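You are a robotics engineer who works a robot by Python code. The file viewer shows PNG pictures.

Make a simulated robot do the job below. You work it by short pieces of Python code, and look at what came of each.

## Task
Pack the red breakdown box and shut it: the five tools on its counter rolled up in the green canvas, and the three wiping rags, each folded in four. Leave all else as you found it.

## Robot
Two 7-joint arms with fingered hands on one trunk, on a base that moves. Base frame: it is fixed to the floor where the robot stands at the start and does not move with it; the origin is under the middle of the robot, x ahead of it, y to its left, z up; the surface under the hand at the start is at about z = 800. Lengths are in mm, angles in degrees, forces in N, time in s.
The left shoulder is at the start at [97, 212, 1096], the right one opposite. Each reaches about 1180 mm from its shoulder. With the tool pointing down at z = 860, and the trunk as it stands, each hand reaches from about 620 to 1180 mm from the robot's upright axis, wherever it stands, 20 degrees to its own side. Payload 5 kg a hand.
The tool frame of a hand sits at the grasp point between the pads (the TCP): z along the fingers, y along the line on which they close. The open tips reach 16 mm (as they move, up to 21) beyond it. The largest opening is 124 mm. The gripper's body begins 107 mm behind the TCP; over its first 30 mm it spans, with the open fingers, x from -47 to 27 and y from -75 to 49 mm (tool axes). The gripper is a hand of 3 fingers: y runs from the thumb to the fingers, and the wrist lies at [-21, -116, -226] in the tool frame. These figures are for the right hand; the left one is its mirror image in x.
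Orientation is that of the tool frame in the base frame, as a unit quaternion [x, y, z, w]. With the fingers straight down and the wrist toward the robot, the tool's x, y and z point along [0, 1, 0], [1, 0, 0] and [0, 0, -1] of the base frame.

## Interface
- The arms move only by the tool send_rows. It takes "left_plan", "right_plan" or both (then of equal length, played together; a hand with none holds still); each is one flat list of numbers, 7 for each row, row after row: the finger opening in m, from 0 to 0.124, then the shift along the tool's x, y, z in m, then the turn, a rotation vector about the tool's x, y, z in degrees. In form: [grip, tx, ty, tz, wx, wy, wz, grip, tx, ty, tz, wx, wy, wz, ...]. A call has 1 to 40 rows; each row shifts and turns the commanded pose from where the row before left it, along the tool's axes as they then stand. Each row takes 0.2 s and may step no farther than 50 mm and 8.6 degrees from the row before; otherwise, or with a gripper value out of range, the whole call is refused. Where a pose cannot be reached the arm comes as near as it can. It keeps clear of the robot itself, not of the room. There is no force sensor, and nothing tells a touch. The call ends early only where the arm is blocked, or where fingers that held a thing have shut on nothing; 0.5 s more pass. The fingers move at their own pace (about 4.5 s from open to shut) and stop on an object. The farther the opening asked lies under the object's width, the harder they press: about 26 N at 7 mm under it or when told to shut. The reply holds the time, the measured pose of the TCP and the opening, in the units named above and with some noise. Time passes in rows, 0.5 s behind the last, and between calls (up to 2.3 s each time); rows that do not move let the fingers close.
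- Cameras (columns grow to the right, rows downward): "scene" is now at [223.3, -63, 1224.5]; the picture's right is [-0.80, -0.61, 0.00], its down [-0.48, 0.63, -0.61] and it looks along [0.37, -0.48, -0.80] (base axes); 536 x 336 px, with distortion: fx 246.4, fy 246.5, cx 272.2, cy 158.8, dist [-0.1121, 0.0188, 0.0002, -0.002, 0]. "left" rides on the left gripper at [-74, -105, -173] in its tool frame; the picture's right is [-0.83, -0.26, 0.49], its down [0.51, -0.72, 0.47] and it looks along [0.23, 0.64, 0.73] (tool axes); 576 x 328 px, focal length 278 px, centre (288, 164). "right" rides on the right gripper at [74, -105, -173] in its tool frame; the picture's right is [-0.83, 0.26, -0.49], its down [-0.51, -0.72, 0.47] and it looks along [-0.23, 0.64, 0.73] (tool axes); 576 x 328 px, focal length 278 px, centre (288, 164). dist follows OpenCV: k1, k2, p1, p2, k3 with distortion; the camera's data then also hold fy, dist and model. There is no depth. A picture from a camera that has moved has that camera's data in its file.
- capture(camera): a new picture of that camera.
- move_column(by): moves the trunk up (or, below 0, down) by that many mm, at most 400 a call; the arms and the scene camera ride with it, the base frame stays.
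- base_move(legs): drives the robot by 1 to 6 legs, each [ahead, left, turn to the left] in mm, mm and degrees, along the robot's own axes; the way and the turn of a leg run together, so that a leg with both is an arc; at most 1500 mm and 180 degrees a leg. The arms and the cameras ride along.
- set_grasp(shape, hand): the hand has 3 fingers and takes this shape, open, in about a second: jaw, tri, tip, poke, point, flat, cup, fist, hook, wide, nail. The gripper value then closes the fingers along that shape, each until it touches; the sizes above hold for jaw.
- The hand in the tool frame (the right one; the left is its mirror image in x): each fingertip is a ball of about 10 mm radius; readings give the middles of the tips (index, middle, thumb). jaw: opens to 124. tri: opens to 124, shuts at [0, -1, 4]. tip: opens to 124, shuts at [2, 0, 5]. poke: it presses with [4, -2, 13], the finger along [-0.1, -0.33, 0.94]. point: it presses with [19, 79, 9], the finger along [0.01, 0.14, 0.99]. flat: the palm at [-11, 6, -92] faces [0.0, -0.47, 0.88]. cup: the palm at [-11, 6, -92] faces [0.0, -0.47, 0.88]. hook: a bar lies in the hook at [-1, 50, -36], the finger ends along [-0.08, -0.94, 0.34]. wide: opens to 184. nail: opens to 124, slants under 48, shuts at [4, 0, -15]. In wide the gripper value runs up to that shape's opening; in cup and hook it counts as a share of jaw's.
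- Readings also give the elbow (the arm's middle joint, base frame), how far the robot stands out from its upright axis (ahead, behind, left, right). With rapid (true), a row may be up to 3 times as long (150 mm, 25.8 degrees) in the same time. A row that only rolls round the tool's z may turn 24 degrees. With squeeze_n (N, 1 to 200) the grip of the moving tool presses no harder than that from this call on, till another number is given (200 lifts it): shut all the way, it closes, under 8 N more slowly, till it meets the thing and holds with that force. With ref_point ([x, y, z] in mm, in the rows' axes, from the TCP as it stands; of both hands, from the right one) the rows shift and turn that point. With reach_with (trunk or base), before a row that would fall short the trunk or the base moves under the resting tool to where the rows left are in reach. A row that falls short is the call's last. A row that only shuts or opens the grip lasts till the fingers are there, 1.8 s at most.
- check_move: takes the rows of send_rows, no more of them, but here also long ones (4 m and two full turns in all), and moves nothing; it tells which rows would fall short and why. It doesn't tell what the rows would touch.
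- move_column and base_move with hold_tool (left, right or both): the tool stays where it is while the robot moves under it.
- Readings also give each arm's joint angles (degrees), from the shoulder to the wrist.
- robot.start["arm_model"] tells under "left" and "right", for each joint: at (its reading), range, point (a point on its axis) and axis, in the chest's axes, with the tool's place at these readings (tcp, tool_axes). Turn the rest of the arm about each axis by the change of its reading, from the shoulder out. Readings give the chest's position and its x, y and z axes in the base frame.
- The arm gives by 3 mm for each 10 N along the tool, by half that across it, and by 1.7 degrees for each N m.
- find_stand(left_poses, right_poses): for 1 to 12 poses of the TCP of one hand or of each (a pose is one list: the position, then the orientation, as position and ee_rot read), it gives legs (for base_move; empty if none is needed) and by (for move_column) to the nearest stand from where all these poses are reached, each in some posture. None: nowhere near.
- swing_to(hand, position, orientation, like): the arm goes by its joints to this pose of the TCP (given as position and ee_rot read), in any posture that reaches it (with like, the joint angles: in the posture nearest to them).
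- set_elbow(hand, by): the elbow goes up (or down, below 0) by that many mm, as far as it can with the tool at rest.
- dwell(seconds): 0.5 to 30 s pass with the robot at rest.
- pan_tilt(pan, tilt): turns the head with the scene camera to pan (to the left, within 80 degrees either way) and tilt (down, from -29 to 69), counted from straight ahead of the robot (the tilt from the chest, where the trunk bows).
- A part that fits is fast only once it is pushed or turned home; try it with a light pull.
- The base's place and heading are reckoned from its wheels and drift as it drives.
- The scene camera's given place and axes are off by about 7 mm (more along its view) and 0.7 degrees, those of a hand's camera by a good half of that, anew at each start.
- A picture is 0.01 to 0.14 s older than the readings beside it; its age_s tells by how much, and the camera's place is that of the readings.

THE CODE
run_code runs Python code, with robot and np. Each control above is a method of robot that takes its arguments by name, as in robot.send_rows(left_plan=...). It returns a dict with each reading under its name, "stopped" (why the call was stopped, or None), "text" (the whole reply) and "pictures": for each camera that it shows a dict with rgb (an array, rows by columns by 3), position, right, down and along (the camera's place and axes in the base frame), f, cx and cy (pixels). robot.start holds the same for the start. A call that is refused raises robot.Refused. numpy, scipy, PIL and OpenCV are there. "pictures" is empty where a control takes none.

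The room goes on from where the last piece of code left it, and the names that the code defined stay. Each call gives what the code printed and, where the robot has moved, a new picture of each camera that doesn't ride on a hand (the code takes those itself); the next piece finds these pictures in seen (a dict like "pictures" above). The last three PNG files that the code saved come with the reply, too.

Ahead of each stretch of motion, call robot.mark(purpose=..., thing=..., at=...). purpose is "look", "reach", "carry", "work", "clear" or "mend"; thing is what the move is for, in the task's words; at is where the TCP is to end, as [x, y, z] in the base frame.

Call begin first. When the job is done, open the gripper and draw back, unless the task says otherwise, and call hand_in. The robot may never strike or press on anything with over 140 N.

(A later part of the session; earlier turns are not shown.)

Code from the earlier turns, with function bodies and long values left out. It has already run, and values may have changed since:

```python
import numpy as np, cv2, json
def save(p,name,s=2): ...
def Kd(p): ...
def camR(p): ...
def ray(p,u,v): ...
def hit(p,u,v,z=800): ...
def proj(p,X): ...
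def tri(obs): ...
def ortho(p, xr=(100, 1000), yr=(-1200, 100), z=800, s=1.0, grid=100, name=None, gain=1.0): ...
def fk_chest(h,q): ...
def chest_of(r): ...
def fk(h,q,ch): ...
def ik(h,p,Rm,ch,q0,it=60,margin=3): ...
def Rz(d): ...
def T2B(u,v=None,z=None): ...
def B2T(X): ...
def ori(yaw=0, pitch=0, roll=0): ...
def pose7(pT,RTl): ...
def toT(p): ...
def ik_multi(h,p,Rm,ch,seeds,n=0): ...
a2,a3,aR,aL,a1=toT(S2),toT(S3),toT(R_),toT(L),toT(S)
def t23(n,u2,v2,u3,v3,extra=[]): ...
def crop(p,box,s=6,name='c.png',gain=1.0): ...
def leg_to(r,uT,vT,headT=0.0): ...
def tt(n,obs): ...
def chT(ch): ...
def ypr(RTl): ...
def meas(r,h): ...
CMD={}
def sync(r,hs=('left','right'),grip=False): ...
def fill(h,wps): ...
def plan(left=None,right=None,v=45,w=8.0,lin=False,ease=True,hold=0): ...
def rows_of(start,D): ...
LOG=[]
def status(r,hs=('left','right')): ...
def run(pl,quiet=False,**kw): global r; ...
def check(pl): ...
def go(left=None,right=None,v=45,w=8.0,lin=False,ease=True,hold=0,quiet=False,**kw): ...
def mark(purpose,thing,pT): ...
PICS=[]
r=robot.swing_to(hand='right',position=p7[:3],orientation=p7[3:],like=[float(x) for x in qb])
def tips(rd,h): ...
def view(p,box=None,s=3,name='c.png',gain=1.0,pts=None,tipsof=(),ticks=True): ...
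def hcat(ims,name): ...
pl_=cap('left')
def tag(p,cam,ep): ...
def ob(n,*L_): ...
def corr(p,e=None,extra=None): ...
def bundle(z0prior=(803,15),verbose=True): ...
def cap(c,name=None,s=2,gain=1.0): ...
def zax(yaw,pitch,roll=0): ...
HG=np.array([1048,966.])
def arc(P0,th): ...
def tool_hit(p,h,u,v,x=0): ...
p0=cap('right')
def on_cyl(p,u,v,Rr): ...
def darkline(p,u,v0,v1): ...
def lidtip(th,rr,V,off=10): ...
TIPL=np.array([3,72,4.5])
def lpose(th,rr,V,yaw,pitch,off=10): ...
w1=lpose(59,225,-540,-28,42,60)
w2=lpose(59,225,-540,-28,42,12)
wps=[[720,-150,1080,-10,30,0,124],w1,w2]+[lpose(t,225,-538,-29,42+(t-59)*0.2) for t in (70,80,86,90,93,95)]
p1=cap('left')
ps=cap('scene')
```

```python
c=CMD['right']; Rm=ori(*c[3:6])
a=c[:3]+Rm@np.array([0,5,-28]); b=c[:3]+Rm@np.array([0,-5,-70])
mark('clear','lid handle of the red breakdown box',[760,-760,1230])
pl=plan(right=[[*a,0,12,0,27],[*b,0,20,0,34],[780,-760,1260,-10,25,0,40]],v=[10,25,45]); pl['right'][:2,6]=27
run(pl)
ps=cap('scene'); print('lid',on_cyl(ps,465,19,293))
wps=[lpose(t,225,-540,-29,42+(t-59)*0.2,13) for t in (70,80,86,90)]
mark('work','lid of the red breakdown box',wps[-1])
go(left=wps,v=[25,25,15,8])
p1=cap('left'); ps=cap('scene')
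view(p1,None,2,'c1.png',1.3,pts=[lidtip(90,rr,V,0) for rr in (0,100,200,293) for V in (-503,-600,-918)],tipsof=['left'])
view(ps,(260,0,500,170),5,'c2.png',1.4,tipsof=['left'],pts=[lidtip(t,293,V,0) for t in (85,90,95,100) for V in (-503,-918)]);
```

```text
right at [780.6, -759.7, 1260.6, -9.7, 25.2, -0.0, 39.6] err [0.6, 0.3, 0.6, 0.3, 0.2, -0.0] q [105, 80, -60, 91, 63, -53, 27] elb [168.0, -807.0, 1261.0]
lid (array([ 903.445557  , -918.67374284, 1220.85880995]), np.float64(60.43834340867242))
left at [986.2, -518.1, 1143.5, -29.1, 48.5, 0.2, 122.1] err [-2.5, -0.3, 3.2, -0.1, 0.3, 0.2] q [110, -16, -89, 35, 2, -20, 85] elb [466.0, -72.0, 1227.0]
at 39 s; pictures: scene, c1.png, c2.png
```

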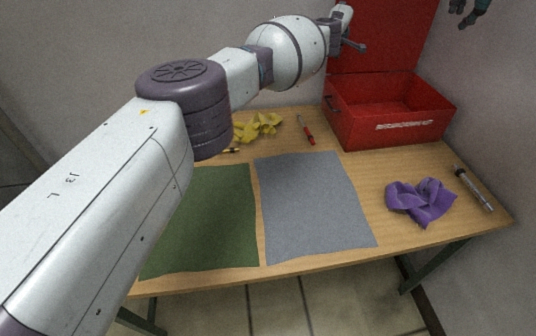

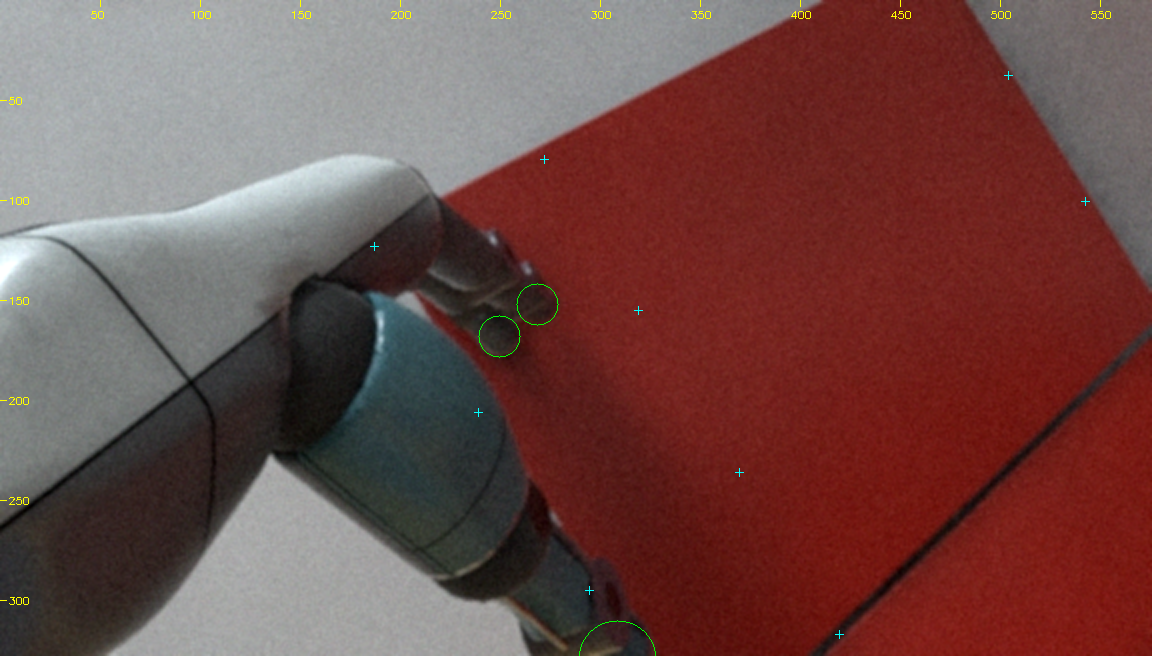

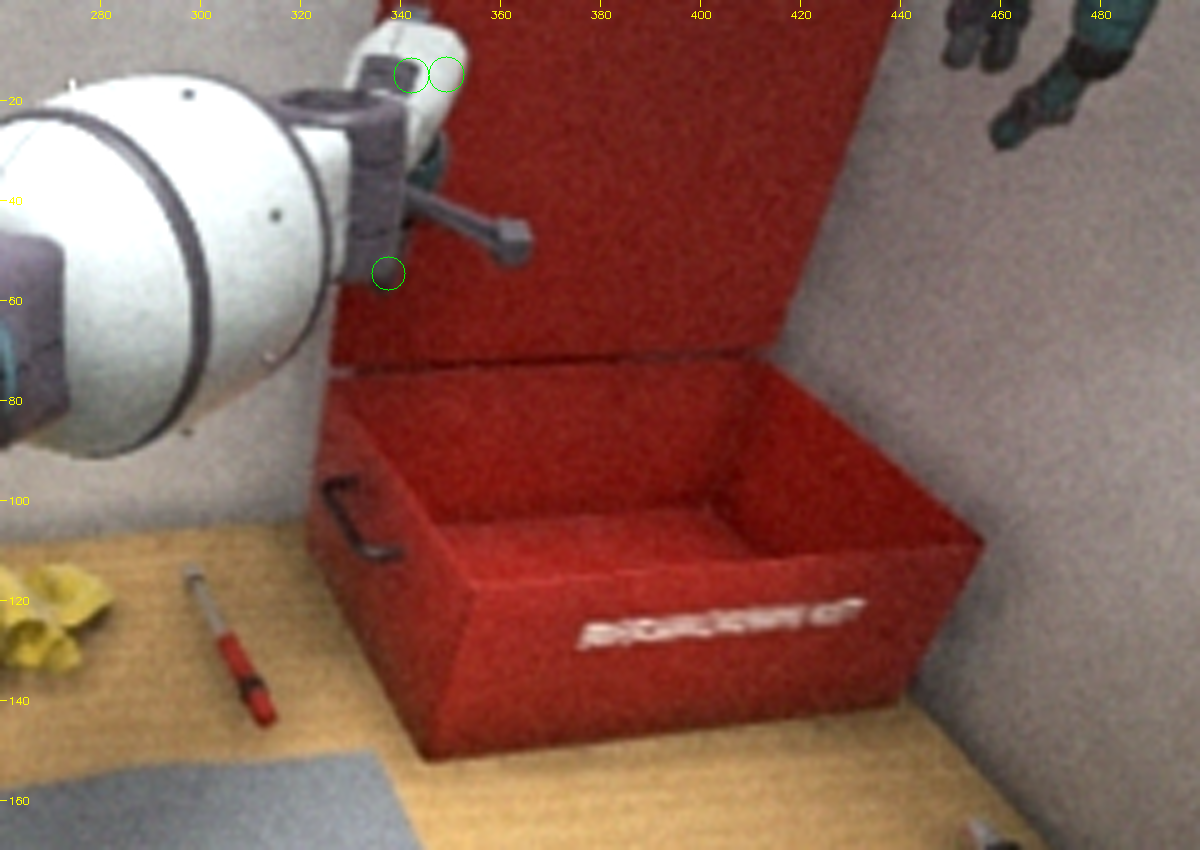

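```python
def on_V(p,u,v,V):
    o=p['position'];d=ray(p,u,v); return o+d*(V-o[1])/d[1]
def on_U(p,u,v,U):
    o=p['position'];d=ray(p,u,v); return o+d*(U-o[0])/d[0]
def redness(p):
    a=p['rgb'].astype(float); return (a[...,0]-a[...,1])/(a.sum(-1)+10)
def edge_row(g,v,u0,u1):
    x=cv2.GaussianBlur(g,(0,0),0.7)[v,u0:u1]; th=(x[:3].mean()+x[-3:].mean())/2
    i=np.where((x[:-1]-th)*(x[1:]-th)<=0)[0][0]; return u0+i+(th-x[i])/(x[i+1]-x[i])+0.5
g=redness(ps)
pts=[on_V(ps,edge_row(g,v,int(438-v*0.34)-8,int(438-v*0.34)+8),v+.5,-917) for v in range(2,64,6)]
pts=np.array(pts); k=np.polyfit(pts[:,2],pts[:,0],1); print('scene right edge',90+np.degrees(np.arctan(k[0])),np.polyval(k,[966,1200]))
g=redness(p1)
pts=[on_V(p1,edge_row(g,v,int(483+v*0.63)-10,min(576,int(483+v*0.63)+10)),v+.5,-917) for v in range(2,135,12)]
pts=np.array(pts); k=np.polyfit(pts[:,2],pts[:,0],1); print('left cam right edge',90+np.degrees(np.arctan(k[0])),np.polyval(k,[966,1200]))
print(tips(r,'left').round(1), r['left_fingertips'])
pR=cap('right'); view(pR,None,2,'c1.png',1.3,pts=[lidtip(t,297,V,0) for t in (85,90,95,100) for V in (-503,-700)]);
```

```text
scene right edge 89.98086637890482 [1047.78640874 1047.70826568]
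left cam right edge 90.77158857558565 [1042.55618847 1045.70760108]
[[1025.4 -550.2 1194.4]
 [1036.7 -529.1 1191.3]
 [ 945.2 -494.5 1087.2]] [[-8.8, 71.2, 3.7], [15.2, 68.6, 5.5], [0.4, -73.5, 1.9]]
at 39 s; pictures: c1.png
```

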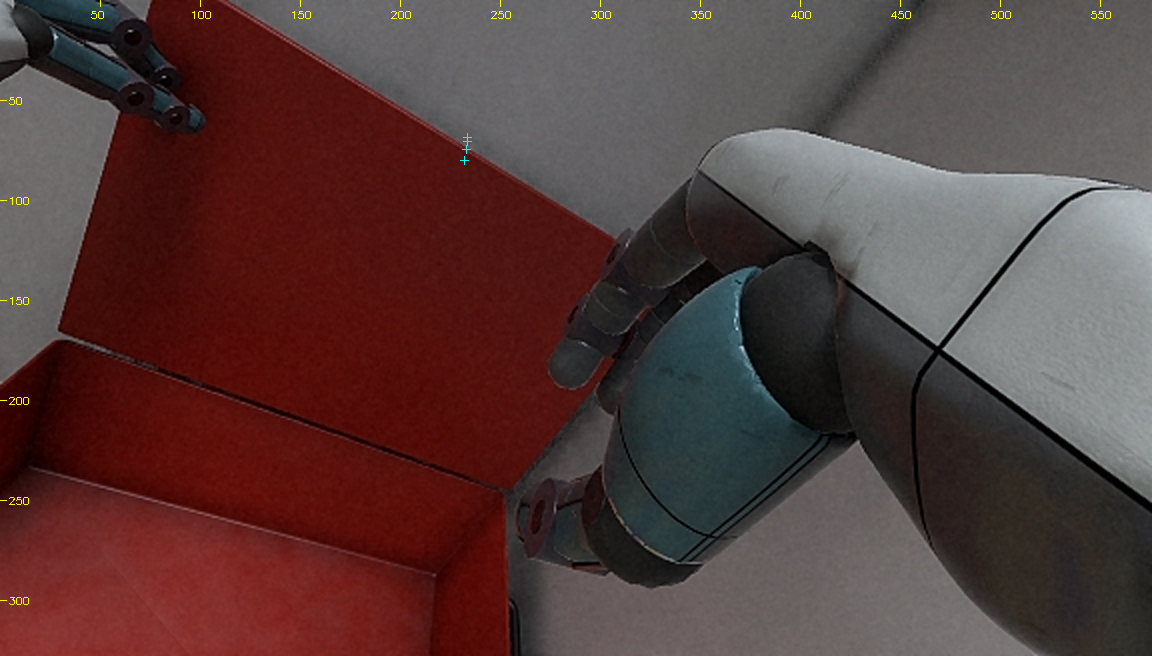

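```python
for lg in LOG[-4:]:
    print(lg['t'],meas(lg,'left').round(1),lg['left_fingertips'],lg['chest position'])
print(CMD['left'], w2)
rr=robot.capture(camera='left'); print(rr['text'])
```

```text
29.4 [ 6.1280e+02  2.3280e+02  1.0058e+03  2.1000e+01 -1.0000e-01 -1.0000e-01
  1.2380e+02] [[-8.8, 71.2, 3.7], [15.8, 72.3, 5.2], [-0.2, -71.9, 2.5]] [-46.9, -128.2, 1271.1]
34.5 [ 8.6840e+02 -5.1650e+02  1.1089e+03 -2.8000e+01  4.2400e+01  1.0000e-01
  1.2240e+02] [[-8.8, 71.2, 3.7], [14.9, 66.5, 6.4], [-0.2, -71.9, 2.5]] [-46.3, -128.3, 1270.4]
37.2 [ 8.7080e+02 -5.1520e+02  1.1088e+03 -2.7900e+01  4.2200e+01  1.0000e-01
  1.1850e+02] [[-8.8, 71.2, 3.7], [15.1, 69.8, 5.0], [-0.2, -71.9, 2.5]] [-46.0, -128.1, 1270.9]
39.3 [ 9.8620e+02 -5.1810e+02  1.1435e+03 -2.9100e+01  4.8500e+01  2.0000e-01
  1.2210e+02] [[-8.8, 71.2, 3.7], [15.2, 68.6, 5.5], [0.4, -73.5, 1.9]] [-47.6, -127.6, 1271.6]
[ 988.63823989 -517.73131894 1140.32512414  -29.           48.2
    0.          124.        ] [np.float64(870.5200068809272), np.float64(-516.1154766102338), np.float64(1107.8489338158652), -28, 42, 0, 124]
taken
at 39 s; pictures: none, as the robot has not moved
```

```python
def lid_angle(ps):
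    g=redness(ps)
    pts=np.array([on_V(ps,edge_row(g,v,int(438-v*0.34)-12,int(438-v*0.34)+12),v+.5,-917) for v in range(2,64,3)])
    k=np.polyfit(pts[:,2],pts[:,0],1); return round(90+np.degrees(np.arctan(k[0])),1),np.polyval(k,[966,1200]).round(1)
c=CMD['left']
mark('clear','lid of the red breakdown box',c[:3]+[-22,10,0])
go(left=[[c[0]-22,c[1]+10,c[2]]],v=8,hold=3)
print(r['left_fingertips'])
ps=cap('scene'); print(lid_angle(ps))
pR=cap('right'); view(pR,None,2,'c1.png',1.3,tipsof=['left']);
```

```text
left at [967.3, -506.9, 1141.1, -28.9, 48.3, 0.1, 123.4] err [0.7, 0.8, 0.8, 0.1, 0.1, 0.1] q [110, -12, -89, 46, 2, -26, 84] elb [476.0, -32.0, 1223.0]
[[-8.8, 71.2, 3.7], [16.5, 72.1, 4.4], [0.4, -73.5, 1.9]]
(np.float64(89.8), array([1047.9, 1046.9]))
at 41 s; pictures: scene, c1.png
```

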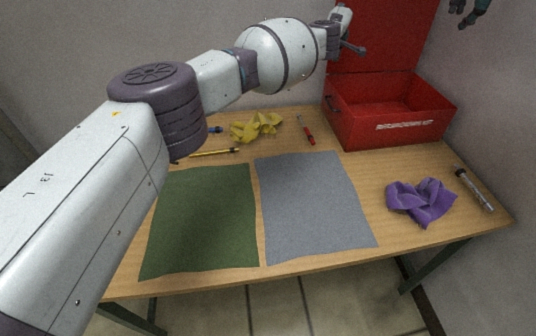

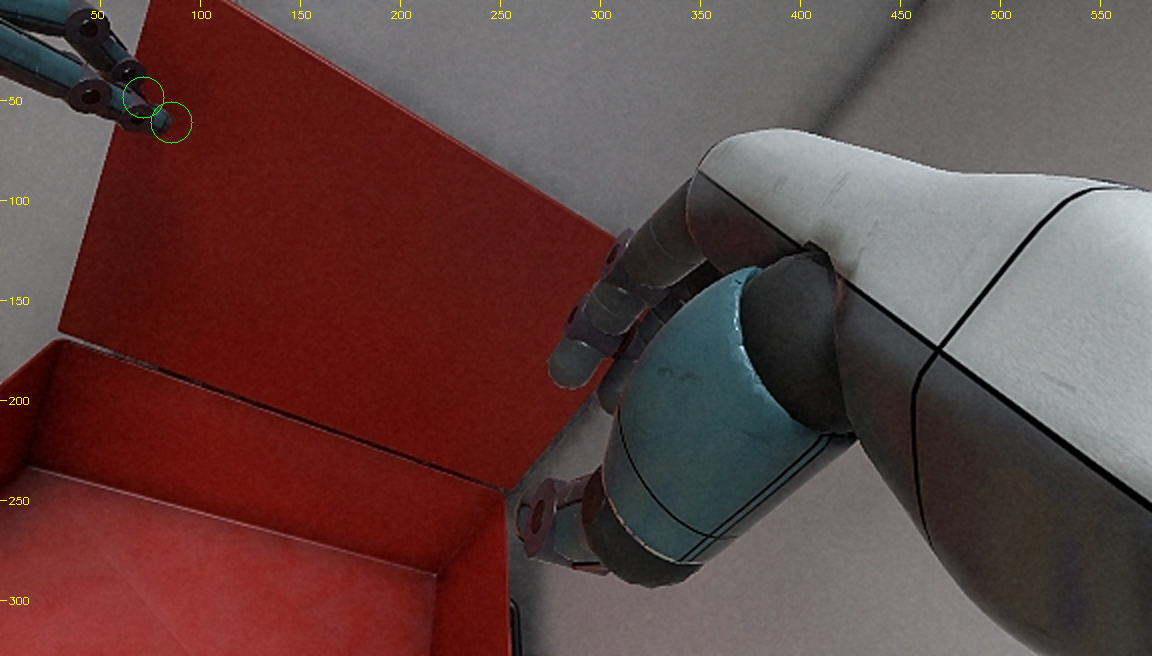

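```python
ZT=803.5
sA=corr(PICS[1]); print(PICS[1]['cam'])
ortho(sA,xr=(760,1080),yr=(-520,320),z=ZT+8,s=1.8,grid=50,name='o1.png',gain=1.3)
ortho(sA,xr=(370,700),yr=(-1000,-500),z=ZT+10,s=2.4,grid=50,name='o2.png',gain=1.3)
cA=corr(PICS[0]); cL=corr(pl_)
print('side handle',tri([(cA,183/2,318/2),(sA,998/3,331/3),(corr(a2),787/3,390/3)]),tri([(cA,250/2,264/2),(sA,977/3,290/3),(corr(a2),735/3,370/3)]))
im1=ortho(cL,xr=(760,1020),yr=(-120,320),z=ZT+7,s=2,grid=50,gain=1.2); im2=ortho(cA,xr=(780,1040),yr=(-470,-330),z=ZT+8,s=2,grid=50,gain=1.4)
hcat([im1,im2],'o3.png')
```

```text
scene
side handle (array([ 852.67353511, -474.25214706,  920.65919204]), [0.9, 4.1, 3.5]) (array([ 942.71985681, -471.70288919,  919.91763202]), [2.6, 4.4, 2.5])
at 41 s; pictures: o1.png, o2.png, o3.png
```

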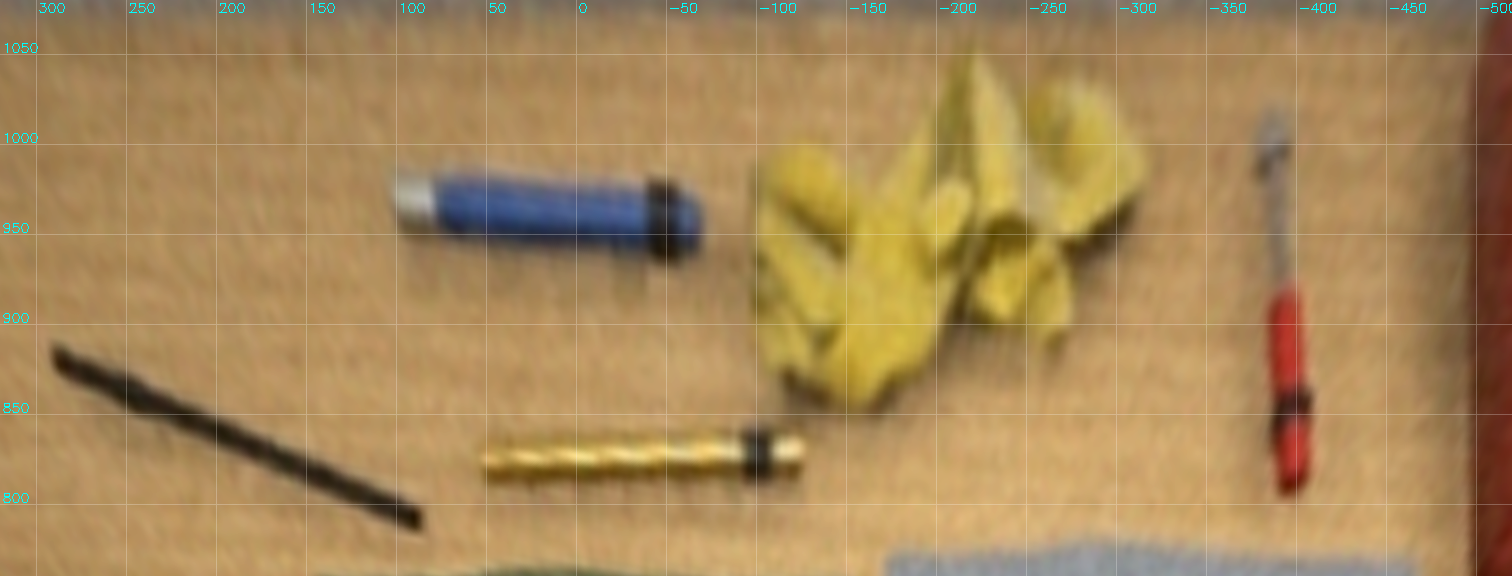

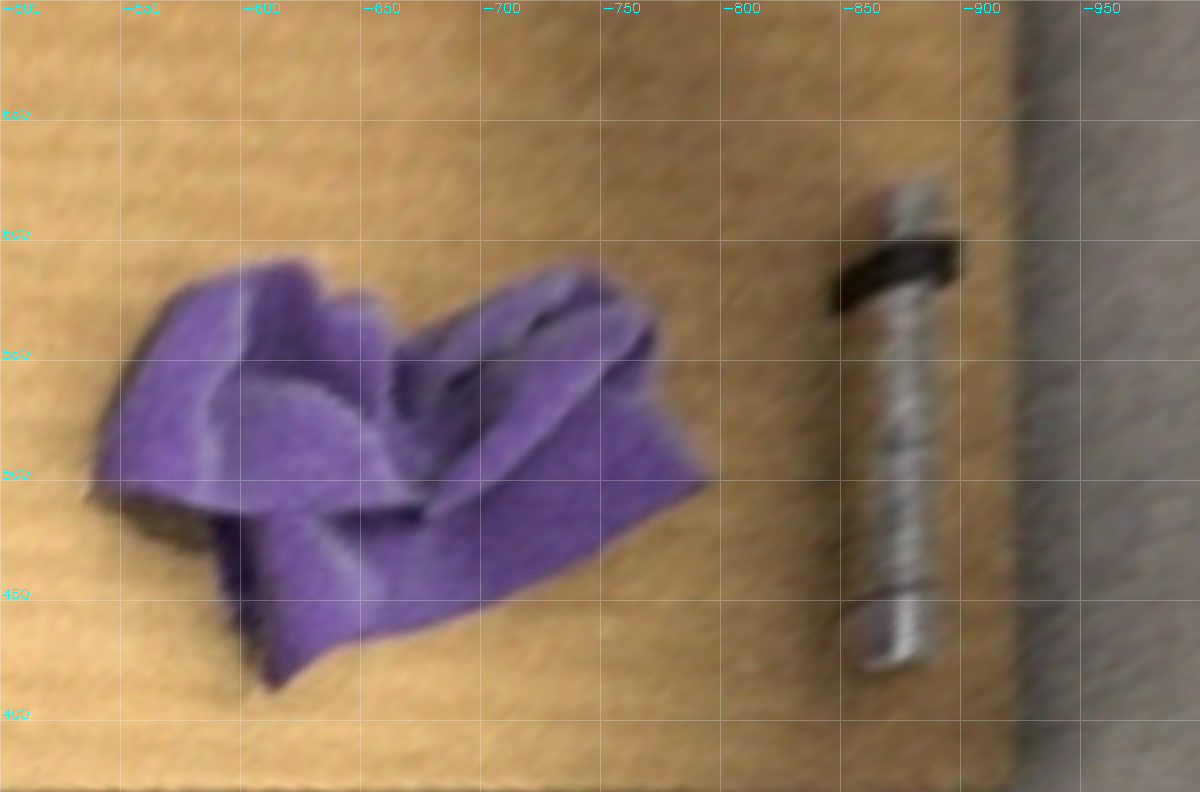

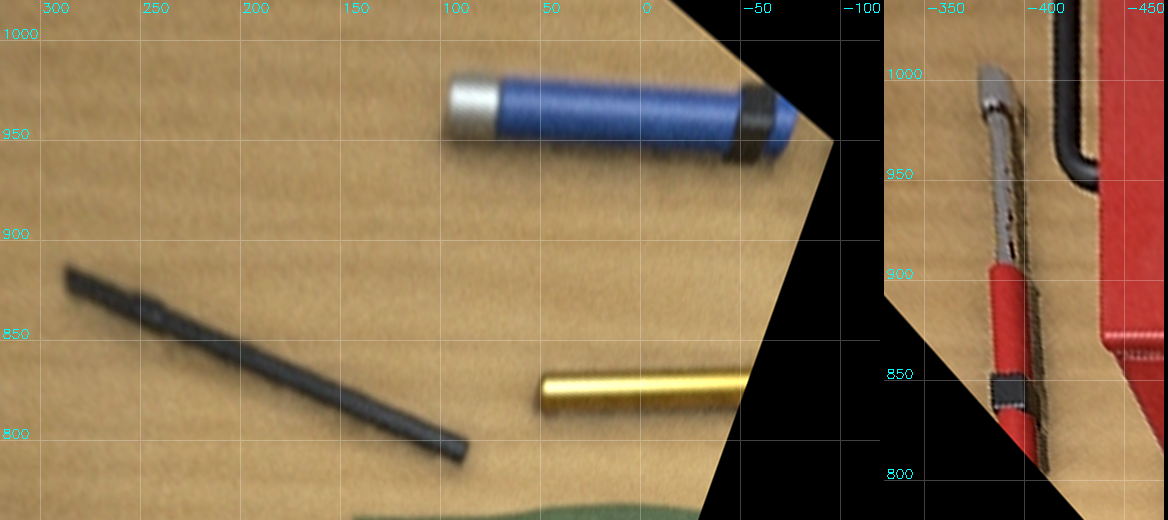

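```python
def gnow(pl,h,g,frm=0):
    pl[h][frm:,6]=g; return pl
pl=plan(left=[[900,-300,1070,-15,25,0,42],[945,-20,940,-3,5,0,42],[957,13,875,-2.4,0,0,42]],
        right=[[650,-770,1120,-45,18,0,40],[535,-830,960,-88,15,0,40],[522,-860,882,-92,15,0,40]],v=[45,45,25])
gnow(pl,'left',42)
check(pl)
mark('reach','blue tool and silver tool',[522,-876,822])
run(pl)
pL=cap('left');pR=cap('right');ps=cap('scene'); print(lid_angle(ps)); print(r['left_fingertips'],r['right_fingertips'])
view(pL,None,2,'c1.png',1.2,pts=[[960,98,814],[957,13,814],[953,-72,814]],tipsof=['left'])
view(pR,None,2,'c2.png',1.4,pts=[[422,-872,813],[522,-876,813],[622,-880,813]],tipsof=['right']);
```

```text
check(17 rows): every row is in reach
left fingertips at the last pose, as now bent (base frame): [[958.0, -372.0, 872.0], [969.0, -349.0, 872.0], [830.0, -306.0, 874.0]]
right fingertips at the last pose, as now bent (base frame): [[170.0, -1021.0, 885.0], [148.0, -1012.0, 885.0], [185.0, -965.0, 870.0]]
left at [957.5, 13.6, 876.3, -2.4, -0.0, 0.0, 40.6] err [0.5, 0.6, 1.3, 0.0, -0.0, 0.0] q [107, 21, -97, 55, 66, -47, 41] elb [458.0, 237.0, 1195.0]
right at [521.7, -860.1, 881.3, -92.1, 15.0, -0.1, 39.6] err [-0.3, -0.1, -0.7, -0.1, 0.0, -0.1] q [81, 86, -78, 105, 36, -96, 122] elb [115.0, -818.0, 1231.0]
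(np.float64(89.9), array([1047.8, 1047.2]))
[[-7.7, 30.4, 4.5], [16.0, 30.3, 5.3], [0.0, -31.0, 4.4]] [[8.5, 29.6, 5.0], [-16.0, 28.4, 4.2], [-0.7, -30.5, 3.8]]
at 46 s; pictures: scene, c1.png, c2.png
```

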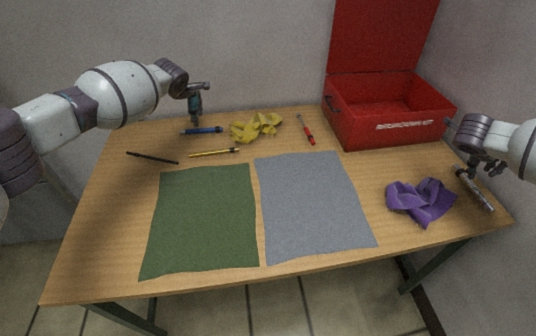

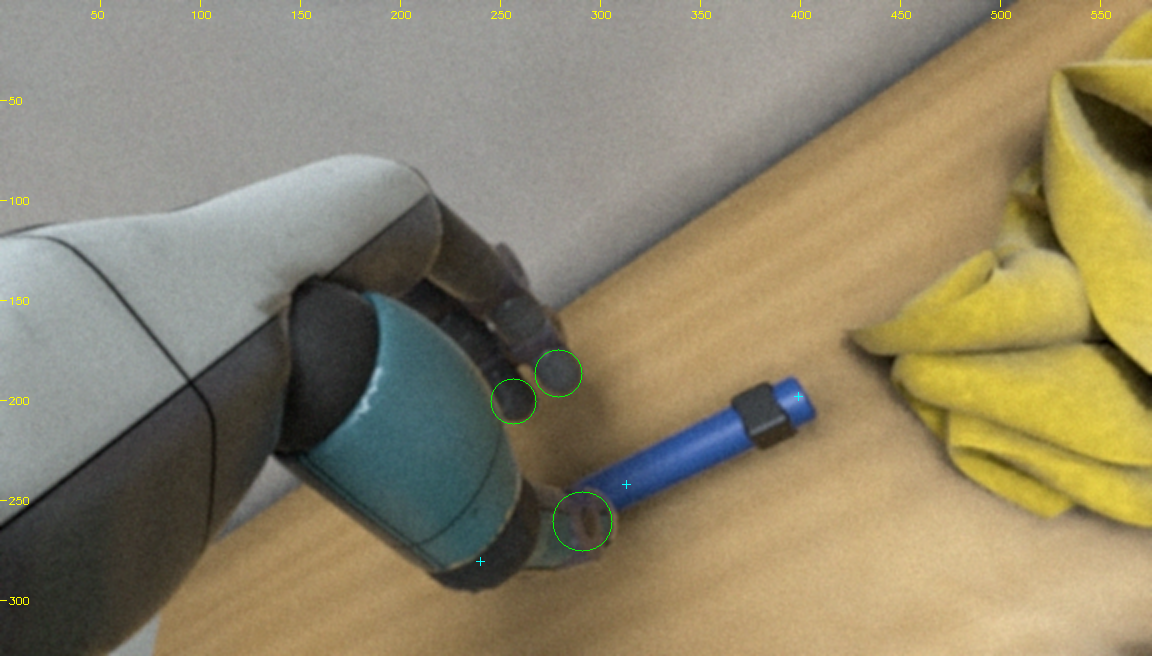

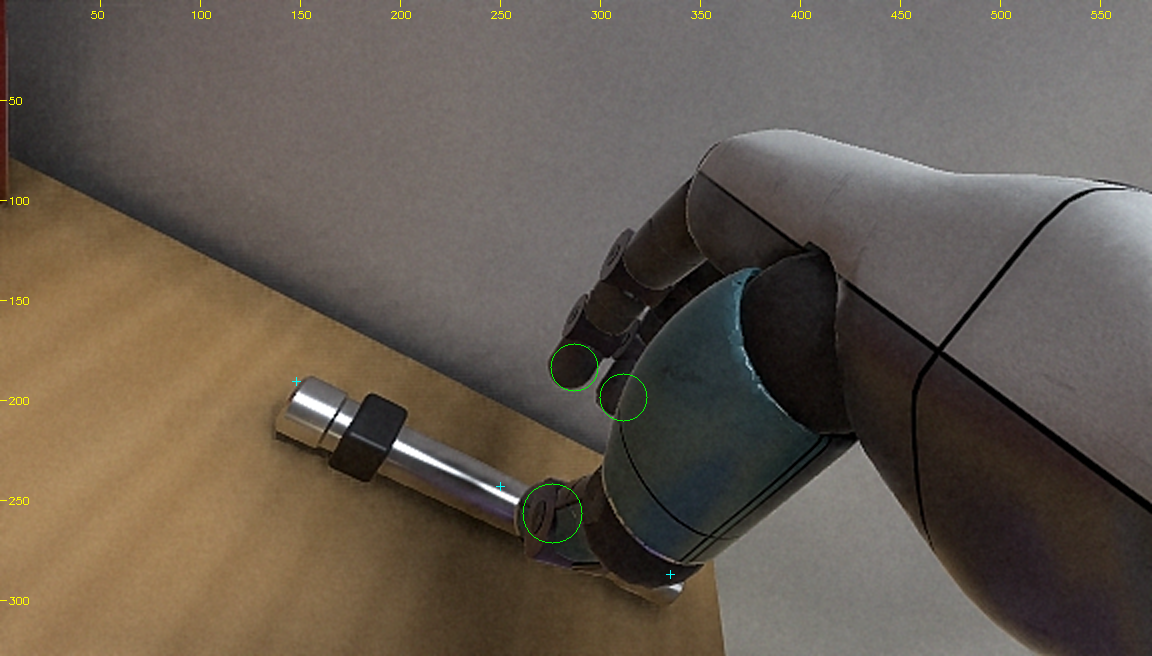

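```python
for z in (814,818):
    print(z,[hit(pR,u,v,z).round(1).tolist() for u,v in ((146,203),(200,228),(230,241),(255,254),(338,297))])
    print(z,[hit(pL,u,v,z).round(1).tolist() for u,v in ((404,198),(360,218),(310,243))])
print(tri([(pR,184,218),(sA,1381/3,517/3),(corr(a2),1151/3,448/3)]))
print('edge',[hit(pR,u,v,ZT).round(1).tolist() for u,v in ((10,80),(150,150),(300,226),(357,290),(361,325))])
i1=ortho(pR,xr=(400,660),yr=(-950,-800),z=816,s=3,grid=20,gain=1.4); i2=ortho(pL,xr=(900,1020),yr=(-100,60),z=815,s=3,grid=20,gain=1.2)
hcat([i1,i2],'o1.png')
```

```text
814 [[617.6, -867.5, 814.0], [570.1, -867.5, 814.0], [541.5, -868.3, 814.0], [515.6, -867.0, 814.0], [420.2, -862.1, 814.0]]
814 [[951.2, -75.2, 814.0], [955.1, -35.0, 814.0], [958.0, 16.3, 814.0]]
818 [[617.2, -864.6, 818.0], [570.6, -864.6, 818.0], [542.6, -865.4, 818.0], [517.2, -864.1, 818.0], [423.7, -859.3, 818.0]]
818 [[949.5, -74.9, 818.0], [953.3, -35.4, 818.0], [956.2, 15.0, 818.0]]
(array([ 584.95069366, -870.97120092,  814.59418482]), [1.4, 2.0, 1.3])
edge [[768.4, -930.4, 803.5], [644.4, -933.0, 803.5], [463.6, -935.3, 803.5], [383.0, -887.8, 803.5], [382.8, -851.1, 803.5]]
at 46 s; pictures: o1.png
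```

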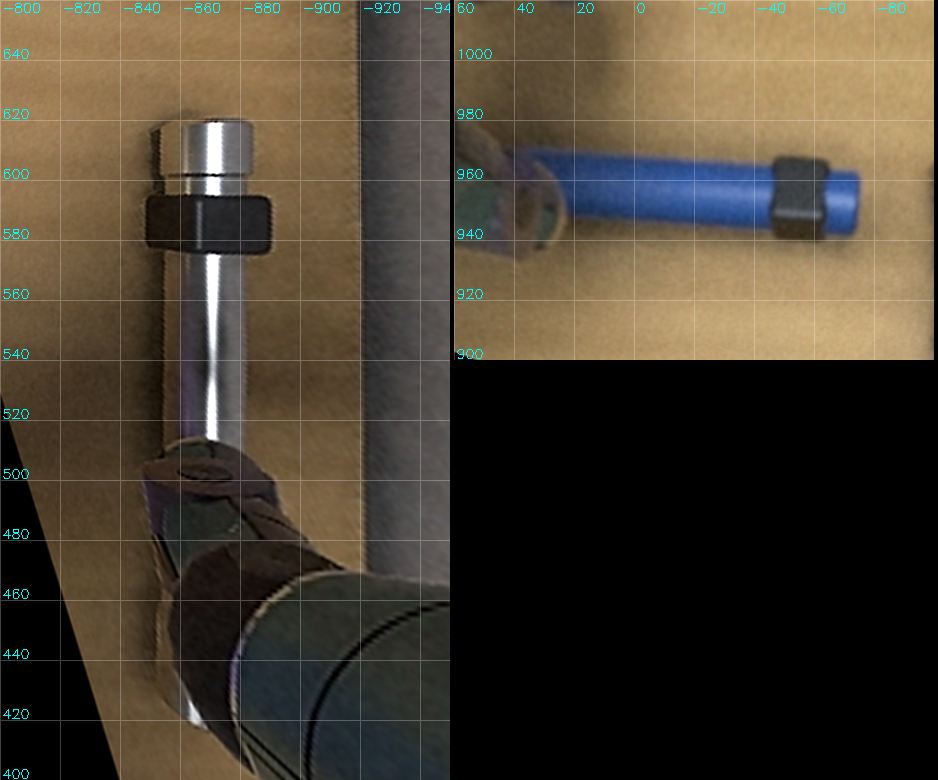

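```python
go(left=[[957.5,11,820,-3,0,0,42]],right=[[529,-866.5,822.5,-91,8,0,40]],v=22)
go(left=[[None]*6+[0]],right=[[None]*6+[0]],hold=1,squeeze_n=28)
print(r['left_fingertips'],r['right_fingertips'])
mark('carry','blue tool onto the green canvas',[560,-2,822])
pl=plan(left=[[945,10,870,-2,0,0,0],[800,5,900,0,0,0,0],[590,0,880,0,0,0,0],[562,-2,850,0,0,0,0]],
        right=[[529,-850,890,-88,8,0,0],[535,-720,940,-60,5,0,0],[545,-520,940,-25,0,0,0],[545,-400,930,-8,0,0,0]],v=[30,45,45,40])
check(pl); run(pl)
pL=cap('left');pR=cap('right');ps=cap('scene')
view(pL,None,2,'c1.png',1.2,tipsof=['left'])
view(pR,None,2,'c2.png',1.4,tipsof=['right']);
```

```text
left at [958.0, 11.2, 821.0, -2.9, -0.1, -0.1, 40.6] err [0.5, 0.2, 1.0, 0.1, -0.1, -0.1] q [104, 19, -98, 51, 65, -43, 40] elb [458.0, 220.0, 1168.0]
right at [529.3, -867.1, 822.9, -91.3, 8.1, -0.1, 39.6] err [0.3, -0.6, 0.4, -0.3, 0.1, -0.1] q [78, 85, -79, 99, 40, -86, 121] elb [123.0, -816.0, 1220.0]
left at [957.5, 12.0, 822.2, -2.8, -0.1, -0.1, 11.9] err [0.0, 1.0, 2.2, 0.2, -0.1, -0.1] q [104, 19, -98, 51, 65, -43, 40] elb [458.0, 221.0, 1168.0]
right at [529.0, -867.3, 823.3, -91.3, 8.1, -0.0, 17.8] err [-0.0, -0.8, 0.8, -0.3, 0.1, -0.0] q [78, 85, -79, 99, 40, -86, 121] elb [123.0, -816.0, 1220.0]
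[[-9.7, 15.1, 5.0], [16.5, 15.6, 5.0], [-0.1, -17.7, 3.4]] [[8.4, 19.1, 3.7], [-16.0, 17.8, 5.0], [0.4, -14.0, 3.1]]
check(15 rows): every row is in reach
left fingertips at the last pose, as now bent (base frame): [[534.0, -220.0, 845.0], [544.0, -197.0, 845.0], [506.0, -200.0, 846.0]]
right fingertips at the last pose, as now bent (base frame): [[383.0, -573.0, 926.0], [370.0, -594.0, 925.0], [350.0, -564.0, 927.0]]
STOP: stopped in row 5 (right hand): the held thing left the tool; the commanded pose is now the measured one ['stopped in row 5 (right hand): the held thing left the tool; the commanded pose is now the measured one']
left at [905.1, 8.3, 886.3, -1.1, 0.3, 0.2, 0.0] err [343.1, 10.3, 36.3, -1.1, 0.3, 0.2] q [110, 27, -100, 71, 59, -51, 54] elb [439.0, 286.0, 1214.0]
right at [531.7, -813.1, 916.3, -79.9, 7.3, -0.2, 0.0] err [-13.3, -413.1, -13.7, -71.9, 7.3, -0.2] q [82, 90, -74, 112, 41, -89, 112] elb [87.0, -824.0, 1253.0]
Traceback (most recent call last):
  File "code29", line 8, in <module>
    check(pl); run(pl)
               ~~~^^^^
  File "code11", line 76, in run
    status(r,pl.keys()); raise RuntimeError('stopped '+str(r['stopped']))
                         ^^^^^^^^^^^^^^^^^^^^^^^^^^^^^^^^^^^^^^^^^^^^^^^^
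RuntimeError: stopped stopped in row 5 (right hand): the held thing left the tool; the commanded pose is now the measured one
at 50 s; pictures: scene
```

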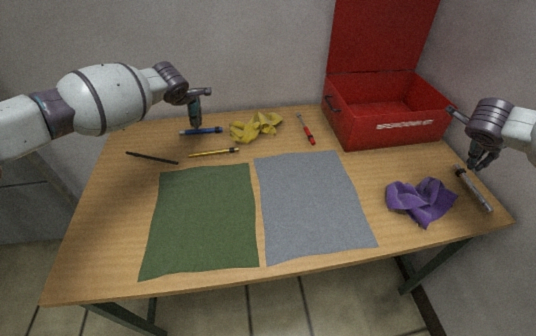

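```python
sync(r)
pL0,pR0=pL,pR
pL=cap('left');pR=cap('right');ps=cap('scene')
view(pL,None,2,'c1.png',1.2,tipsof=['left'])
view(pR,None,2,'c2.png',1.4,tipsof=['right'])
print(r['left_fingertips'],r['right_fingertips'])
i1=ortho(pR,xr=(400,660),yr=(-950,-800),z=812,s=3,grid=20,gain=1.4); i2=ortho(pL,xr=(900,1020),yr=(-100,110),z=812,s=3,grid=20,gain=1.2)
hcat([i1,i2],'o1.png')
```

```text
[[-10.5, 5.4, 4.8], [14.7, 2.9, 3.4], [0.2, -6.0, 2.1]] [[9.2, 8.4, 4.9], [-15.7, 5.8, 5.2], [-0.3, -7.9, 4.0]]
at 50 s; pictures: c1.png, c2.png, o1.png
```

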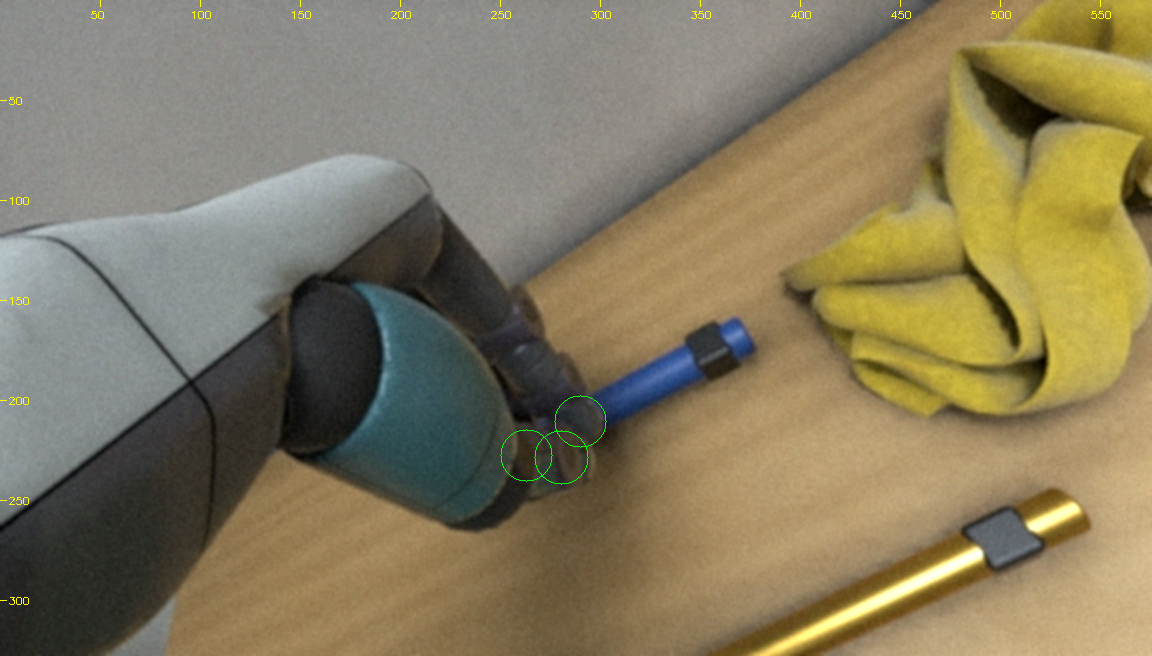

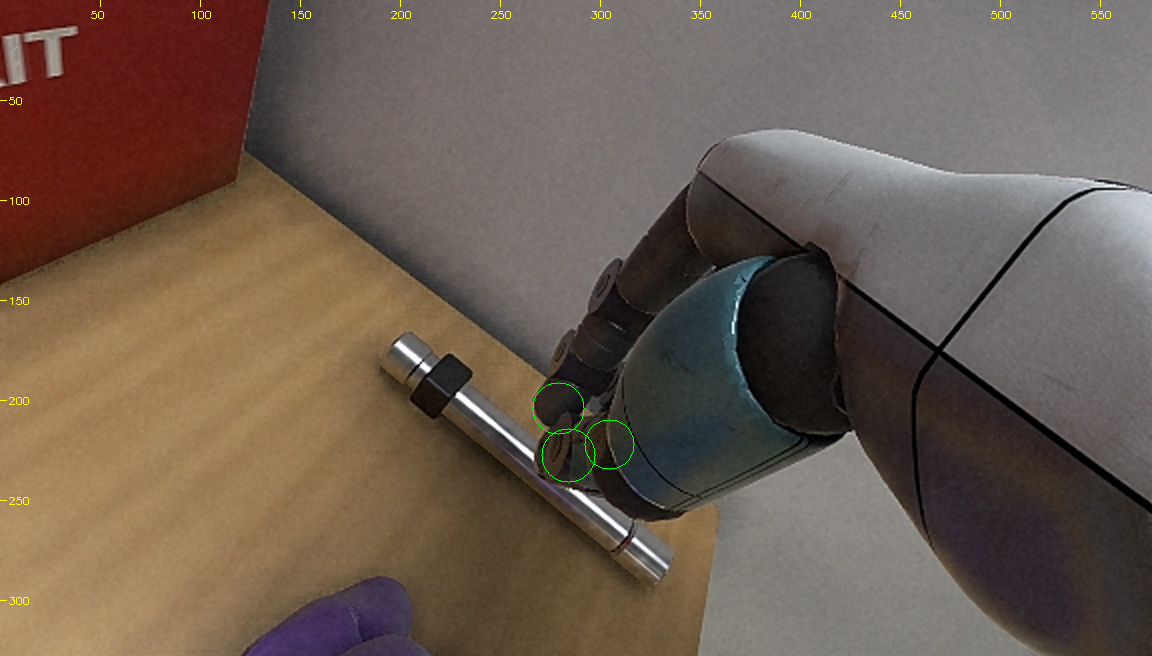

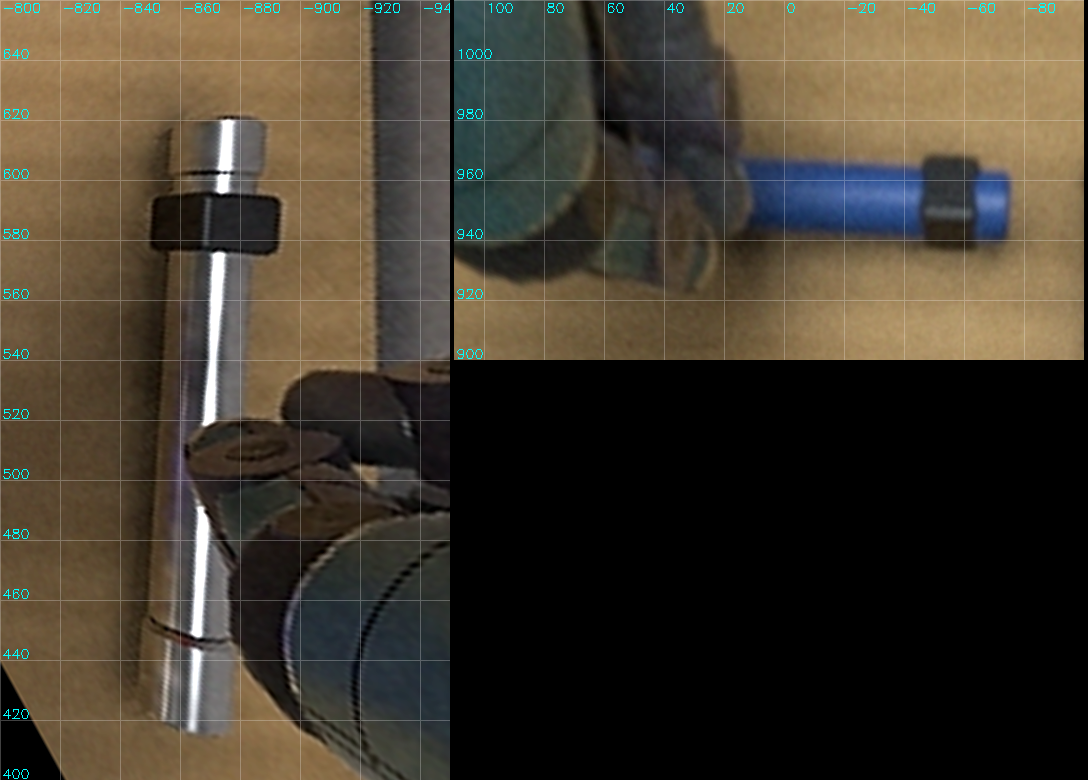

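```python
print(tri([(pL0,424,166),(pL,389.5,137.5)]), tri([(pL0,530,33),(pL,481,22)]))
mark('mend','blue tool and silver tool',[527,-868.5,815])
pl=plan(left=[[952,10,850,-2,0,0,40],[955,10,814,-2,0,0,40]],right=[[528,-862,860,-91,6,0,42],[528,-868.5,815.5,-92.5,4,0,42]],v=[13,16])
gnow(pl,'left',40);gnow(pl,'right',42); run(pl)
print(r['left_fingertips'],r['right_fingertips']); print(tips(r,'left').round(1),tips(r,'right').round(1))
pL=cap('left');pR=cap('right')
hcat([view(pL,(220,130,400,300),4,None,1.3,tipsof=['left']),view(pR,(150,130,350,300),4,None,1.5,tipsof=['right'])],'c1.png')
```

```text
(array([ 962.86925928, -102.22967871,  822.47279505]), [0.2, 0.2]) (array([1004.6387021 , -223.14730059,  843.68238426]), [0.8, 0.8])
left at [953.6, 10.0, 816.0, -2.2, -0.2, -0.1, 38.9] err [-1.4, -0.0, 2.0, -0.2, -0.2, -0.1] q [104, 19, -98, 52, 64, -43, 42] elb [457.0, 222.0, 1166.0]
right at [526.5, -867.8, 816.4, -92.6, 4.1, 0.0, 38.6] err [-1.5, 0.7, 0.9, -0.1, 0.1, 0.0] q [76, 85, -77, 98, 44, -83, 120] elb [119.0, -817.0, 1222.0]
[[-8.5, 30.1, 4.8], [15.8, 29.9, 4.7], [0.2, -30.9, 3.5]] [[9.2, 31.2, 5.1], [-15.6, 29.8, 4.4], [-0.4, -30.7, 4.7]]
[[9.833e+02 3.000e-01 8.111e+02]
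 [9.841e+02 2.460e+01 8.111e+02]
 [9.227e+02 1.140e+01 8.126e+02]] [[ 534.3 -899.7  813.5]
 [ 509.6 -897.1  814.1]
 [ 527.5 -837.6  809.5]]
at 53 s; pictures: scene, c1.png
```

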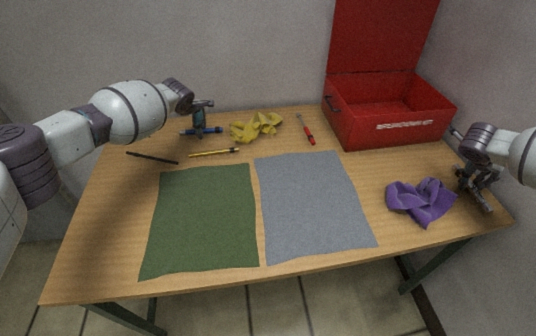

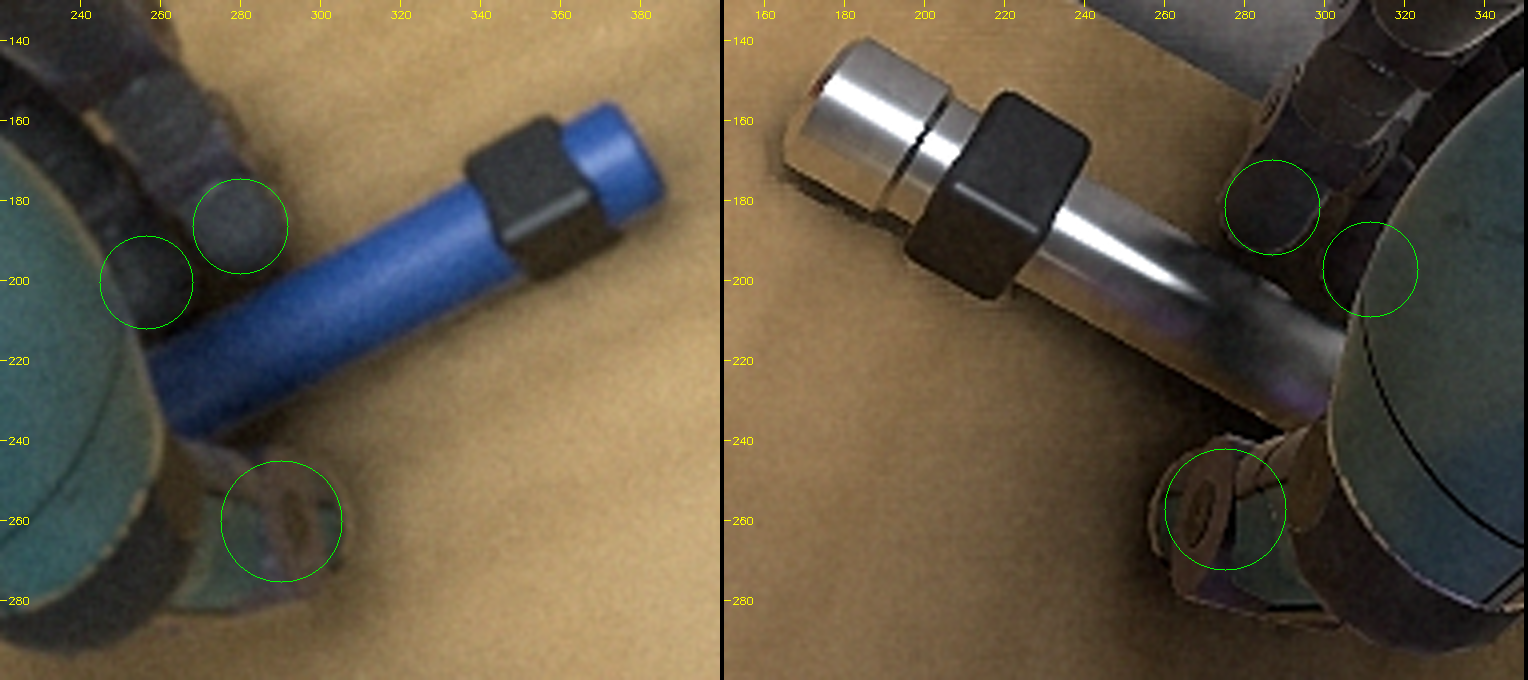

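```python
np.set_printoptions(suppress=True,linewidth=200)
go(left=[[None,None,811]],right=[[None,None,812.5]],v=5)
print(tips(r,'left').round(1),tips(r,'right').round(1))
```

```text
left at [953.1, 10.4, 815.0, -2.1, -0.2, -0.1, 41.6] err [-1.9, 0.4, 4.0, -0.1, -0.2, -0.1] q [104, 19, -98, 52, 64, -43, 42] elb [458.0, 222.0, 1164.0]
right at [526.3, -867.8, 814.9, -92.6, 4.0, 0.1, 38.6] err [-1.7, 0.7, 2.4, -0.1, -0.0, 0.1] q [76, 85, -77, 98, 44, -83, 121] elb [119.0, -817.0, 1221.0]
[[982.9   0.8 810.1]
 [983.6  25.1 810.1]
 [922.5  11.5 811.4]] [[ 534.1 -899.7  812. ]
 [ 509.3 -897.1  812.5]
 [ 527.3 -837.5  808.1]]
at 53 s; pictures: scene
```

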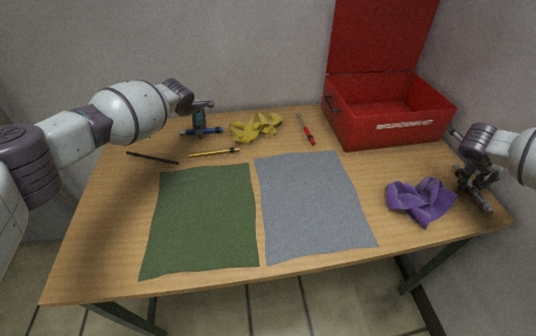

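```python
ZT=800.
go(left=[[None,None,812.5,None,None,None,0]],right=[[None,None,813.5,None,None,None,0]],squeeze_n=28,quiet=True)
go(left=[[None]*6+[0]],right=[[None]*6+[0]],hold=1)
print(r['left_fingertips'],r['right_fingertips'])
mark('carry','blue tool onto the green canvas',[560,-2,822])
go(left=[[950,10,850,-2,0,0,0]],right=[[528,-862,852,-91,4,0,0]],v=12)
print(r['left_fingertips'],r['right_fingertips'])
pL=cap('left');pR=cap('right')
hcat([view(pL,(200,130,400,300),4,None,1.3,tipsof=['left']),view(pR,(150,130,400,328),3,None,1.5,tipsof=['right'])],'c1.png')
```

```text
left at [953.9, 9.9, 814.5, -2.2, -0.1, -0.1, 20.8] err [-1.1, -0.1, 2.0, -0.2, -0.1, -0.1] q [104, 19, -98, 52, 64, -43, 42] elb [457.0, 223.0, 1165.0]
right at [526.8, -867.8, 814.3, -92.6, 4.1, 0.0, 17.5] err [-1.2, 0.7, 0.8, -0.1, 0.1, 0.0] q [76, 85, -77, 98, 44, -83, 121] elb [120.0, -816.0, 1221.0]
[[-8.2, 18.2, 3.7], [15.9, 19.4, 4.4], [-1.0, -15.8, 1.5]] [[7.5, 17.3, 5.7], [-15.2, 17.1, 4.1], [-0.1, -19.3, 3.7]]
left at [948.9, 10.8, 850.7, -2.2, -0.1, 0.1, 20.5] err [-1.1, 0.8, 0.7, -0.2, -0.1, 0.1] q [106, 21, -99, 56, 64, -46, 44] elb [455.0, 239.0, 1187.0]
right at [526.9, -860.9, 853.0, -91.0, 4.1, 0.1, 16.8] err [-1.1, 1.1, 1.0, 0.0, 0.1, 0.1] q [77, 87, -74, 101, 45, -86, 118] elb [106.0, -821.0, 1235.0]
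[[-8.2, 18.2, 3.7], [15.9, 19.4, 4.4], [-1.0, -15.8, 1.5]] [[7.5, 17.3, 5.7], [-14.4, 17.2, 5.0], [-0.1, -19.3, 3.7]]
at 56 s; pictures: scene, c1.png
```

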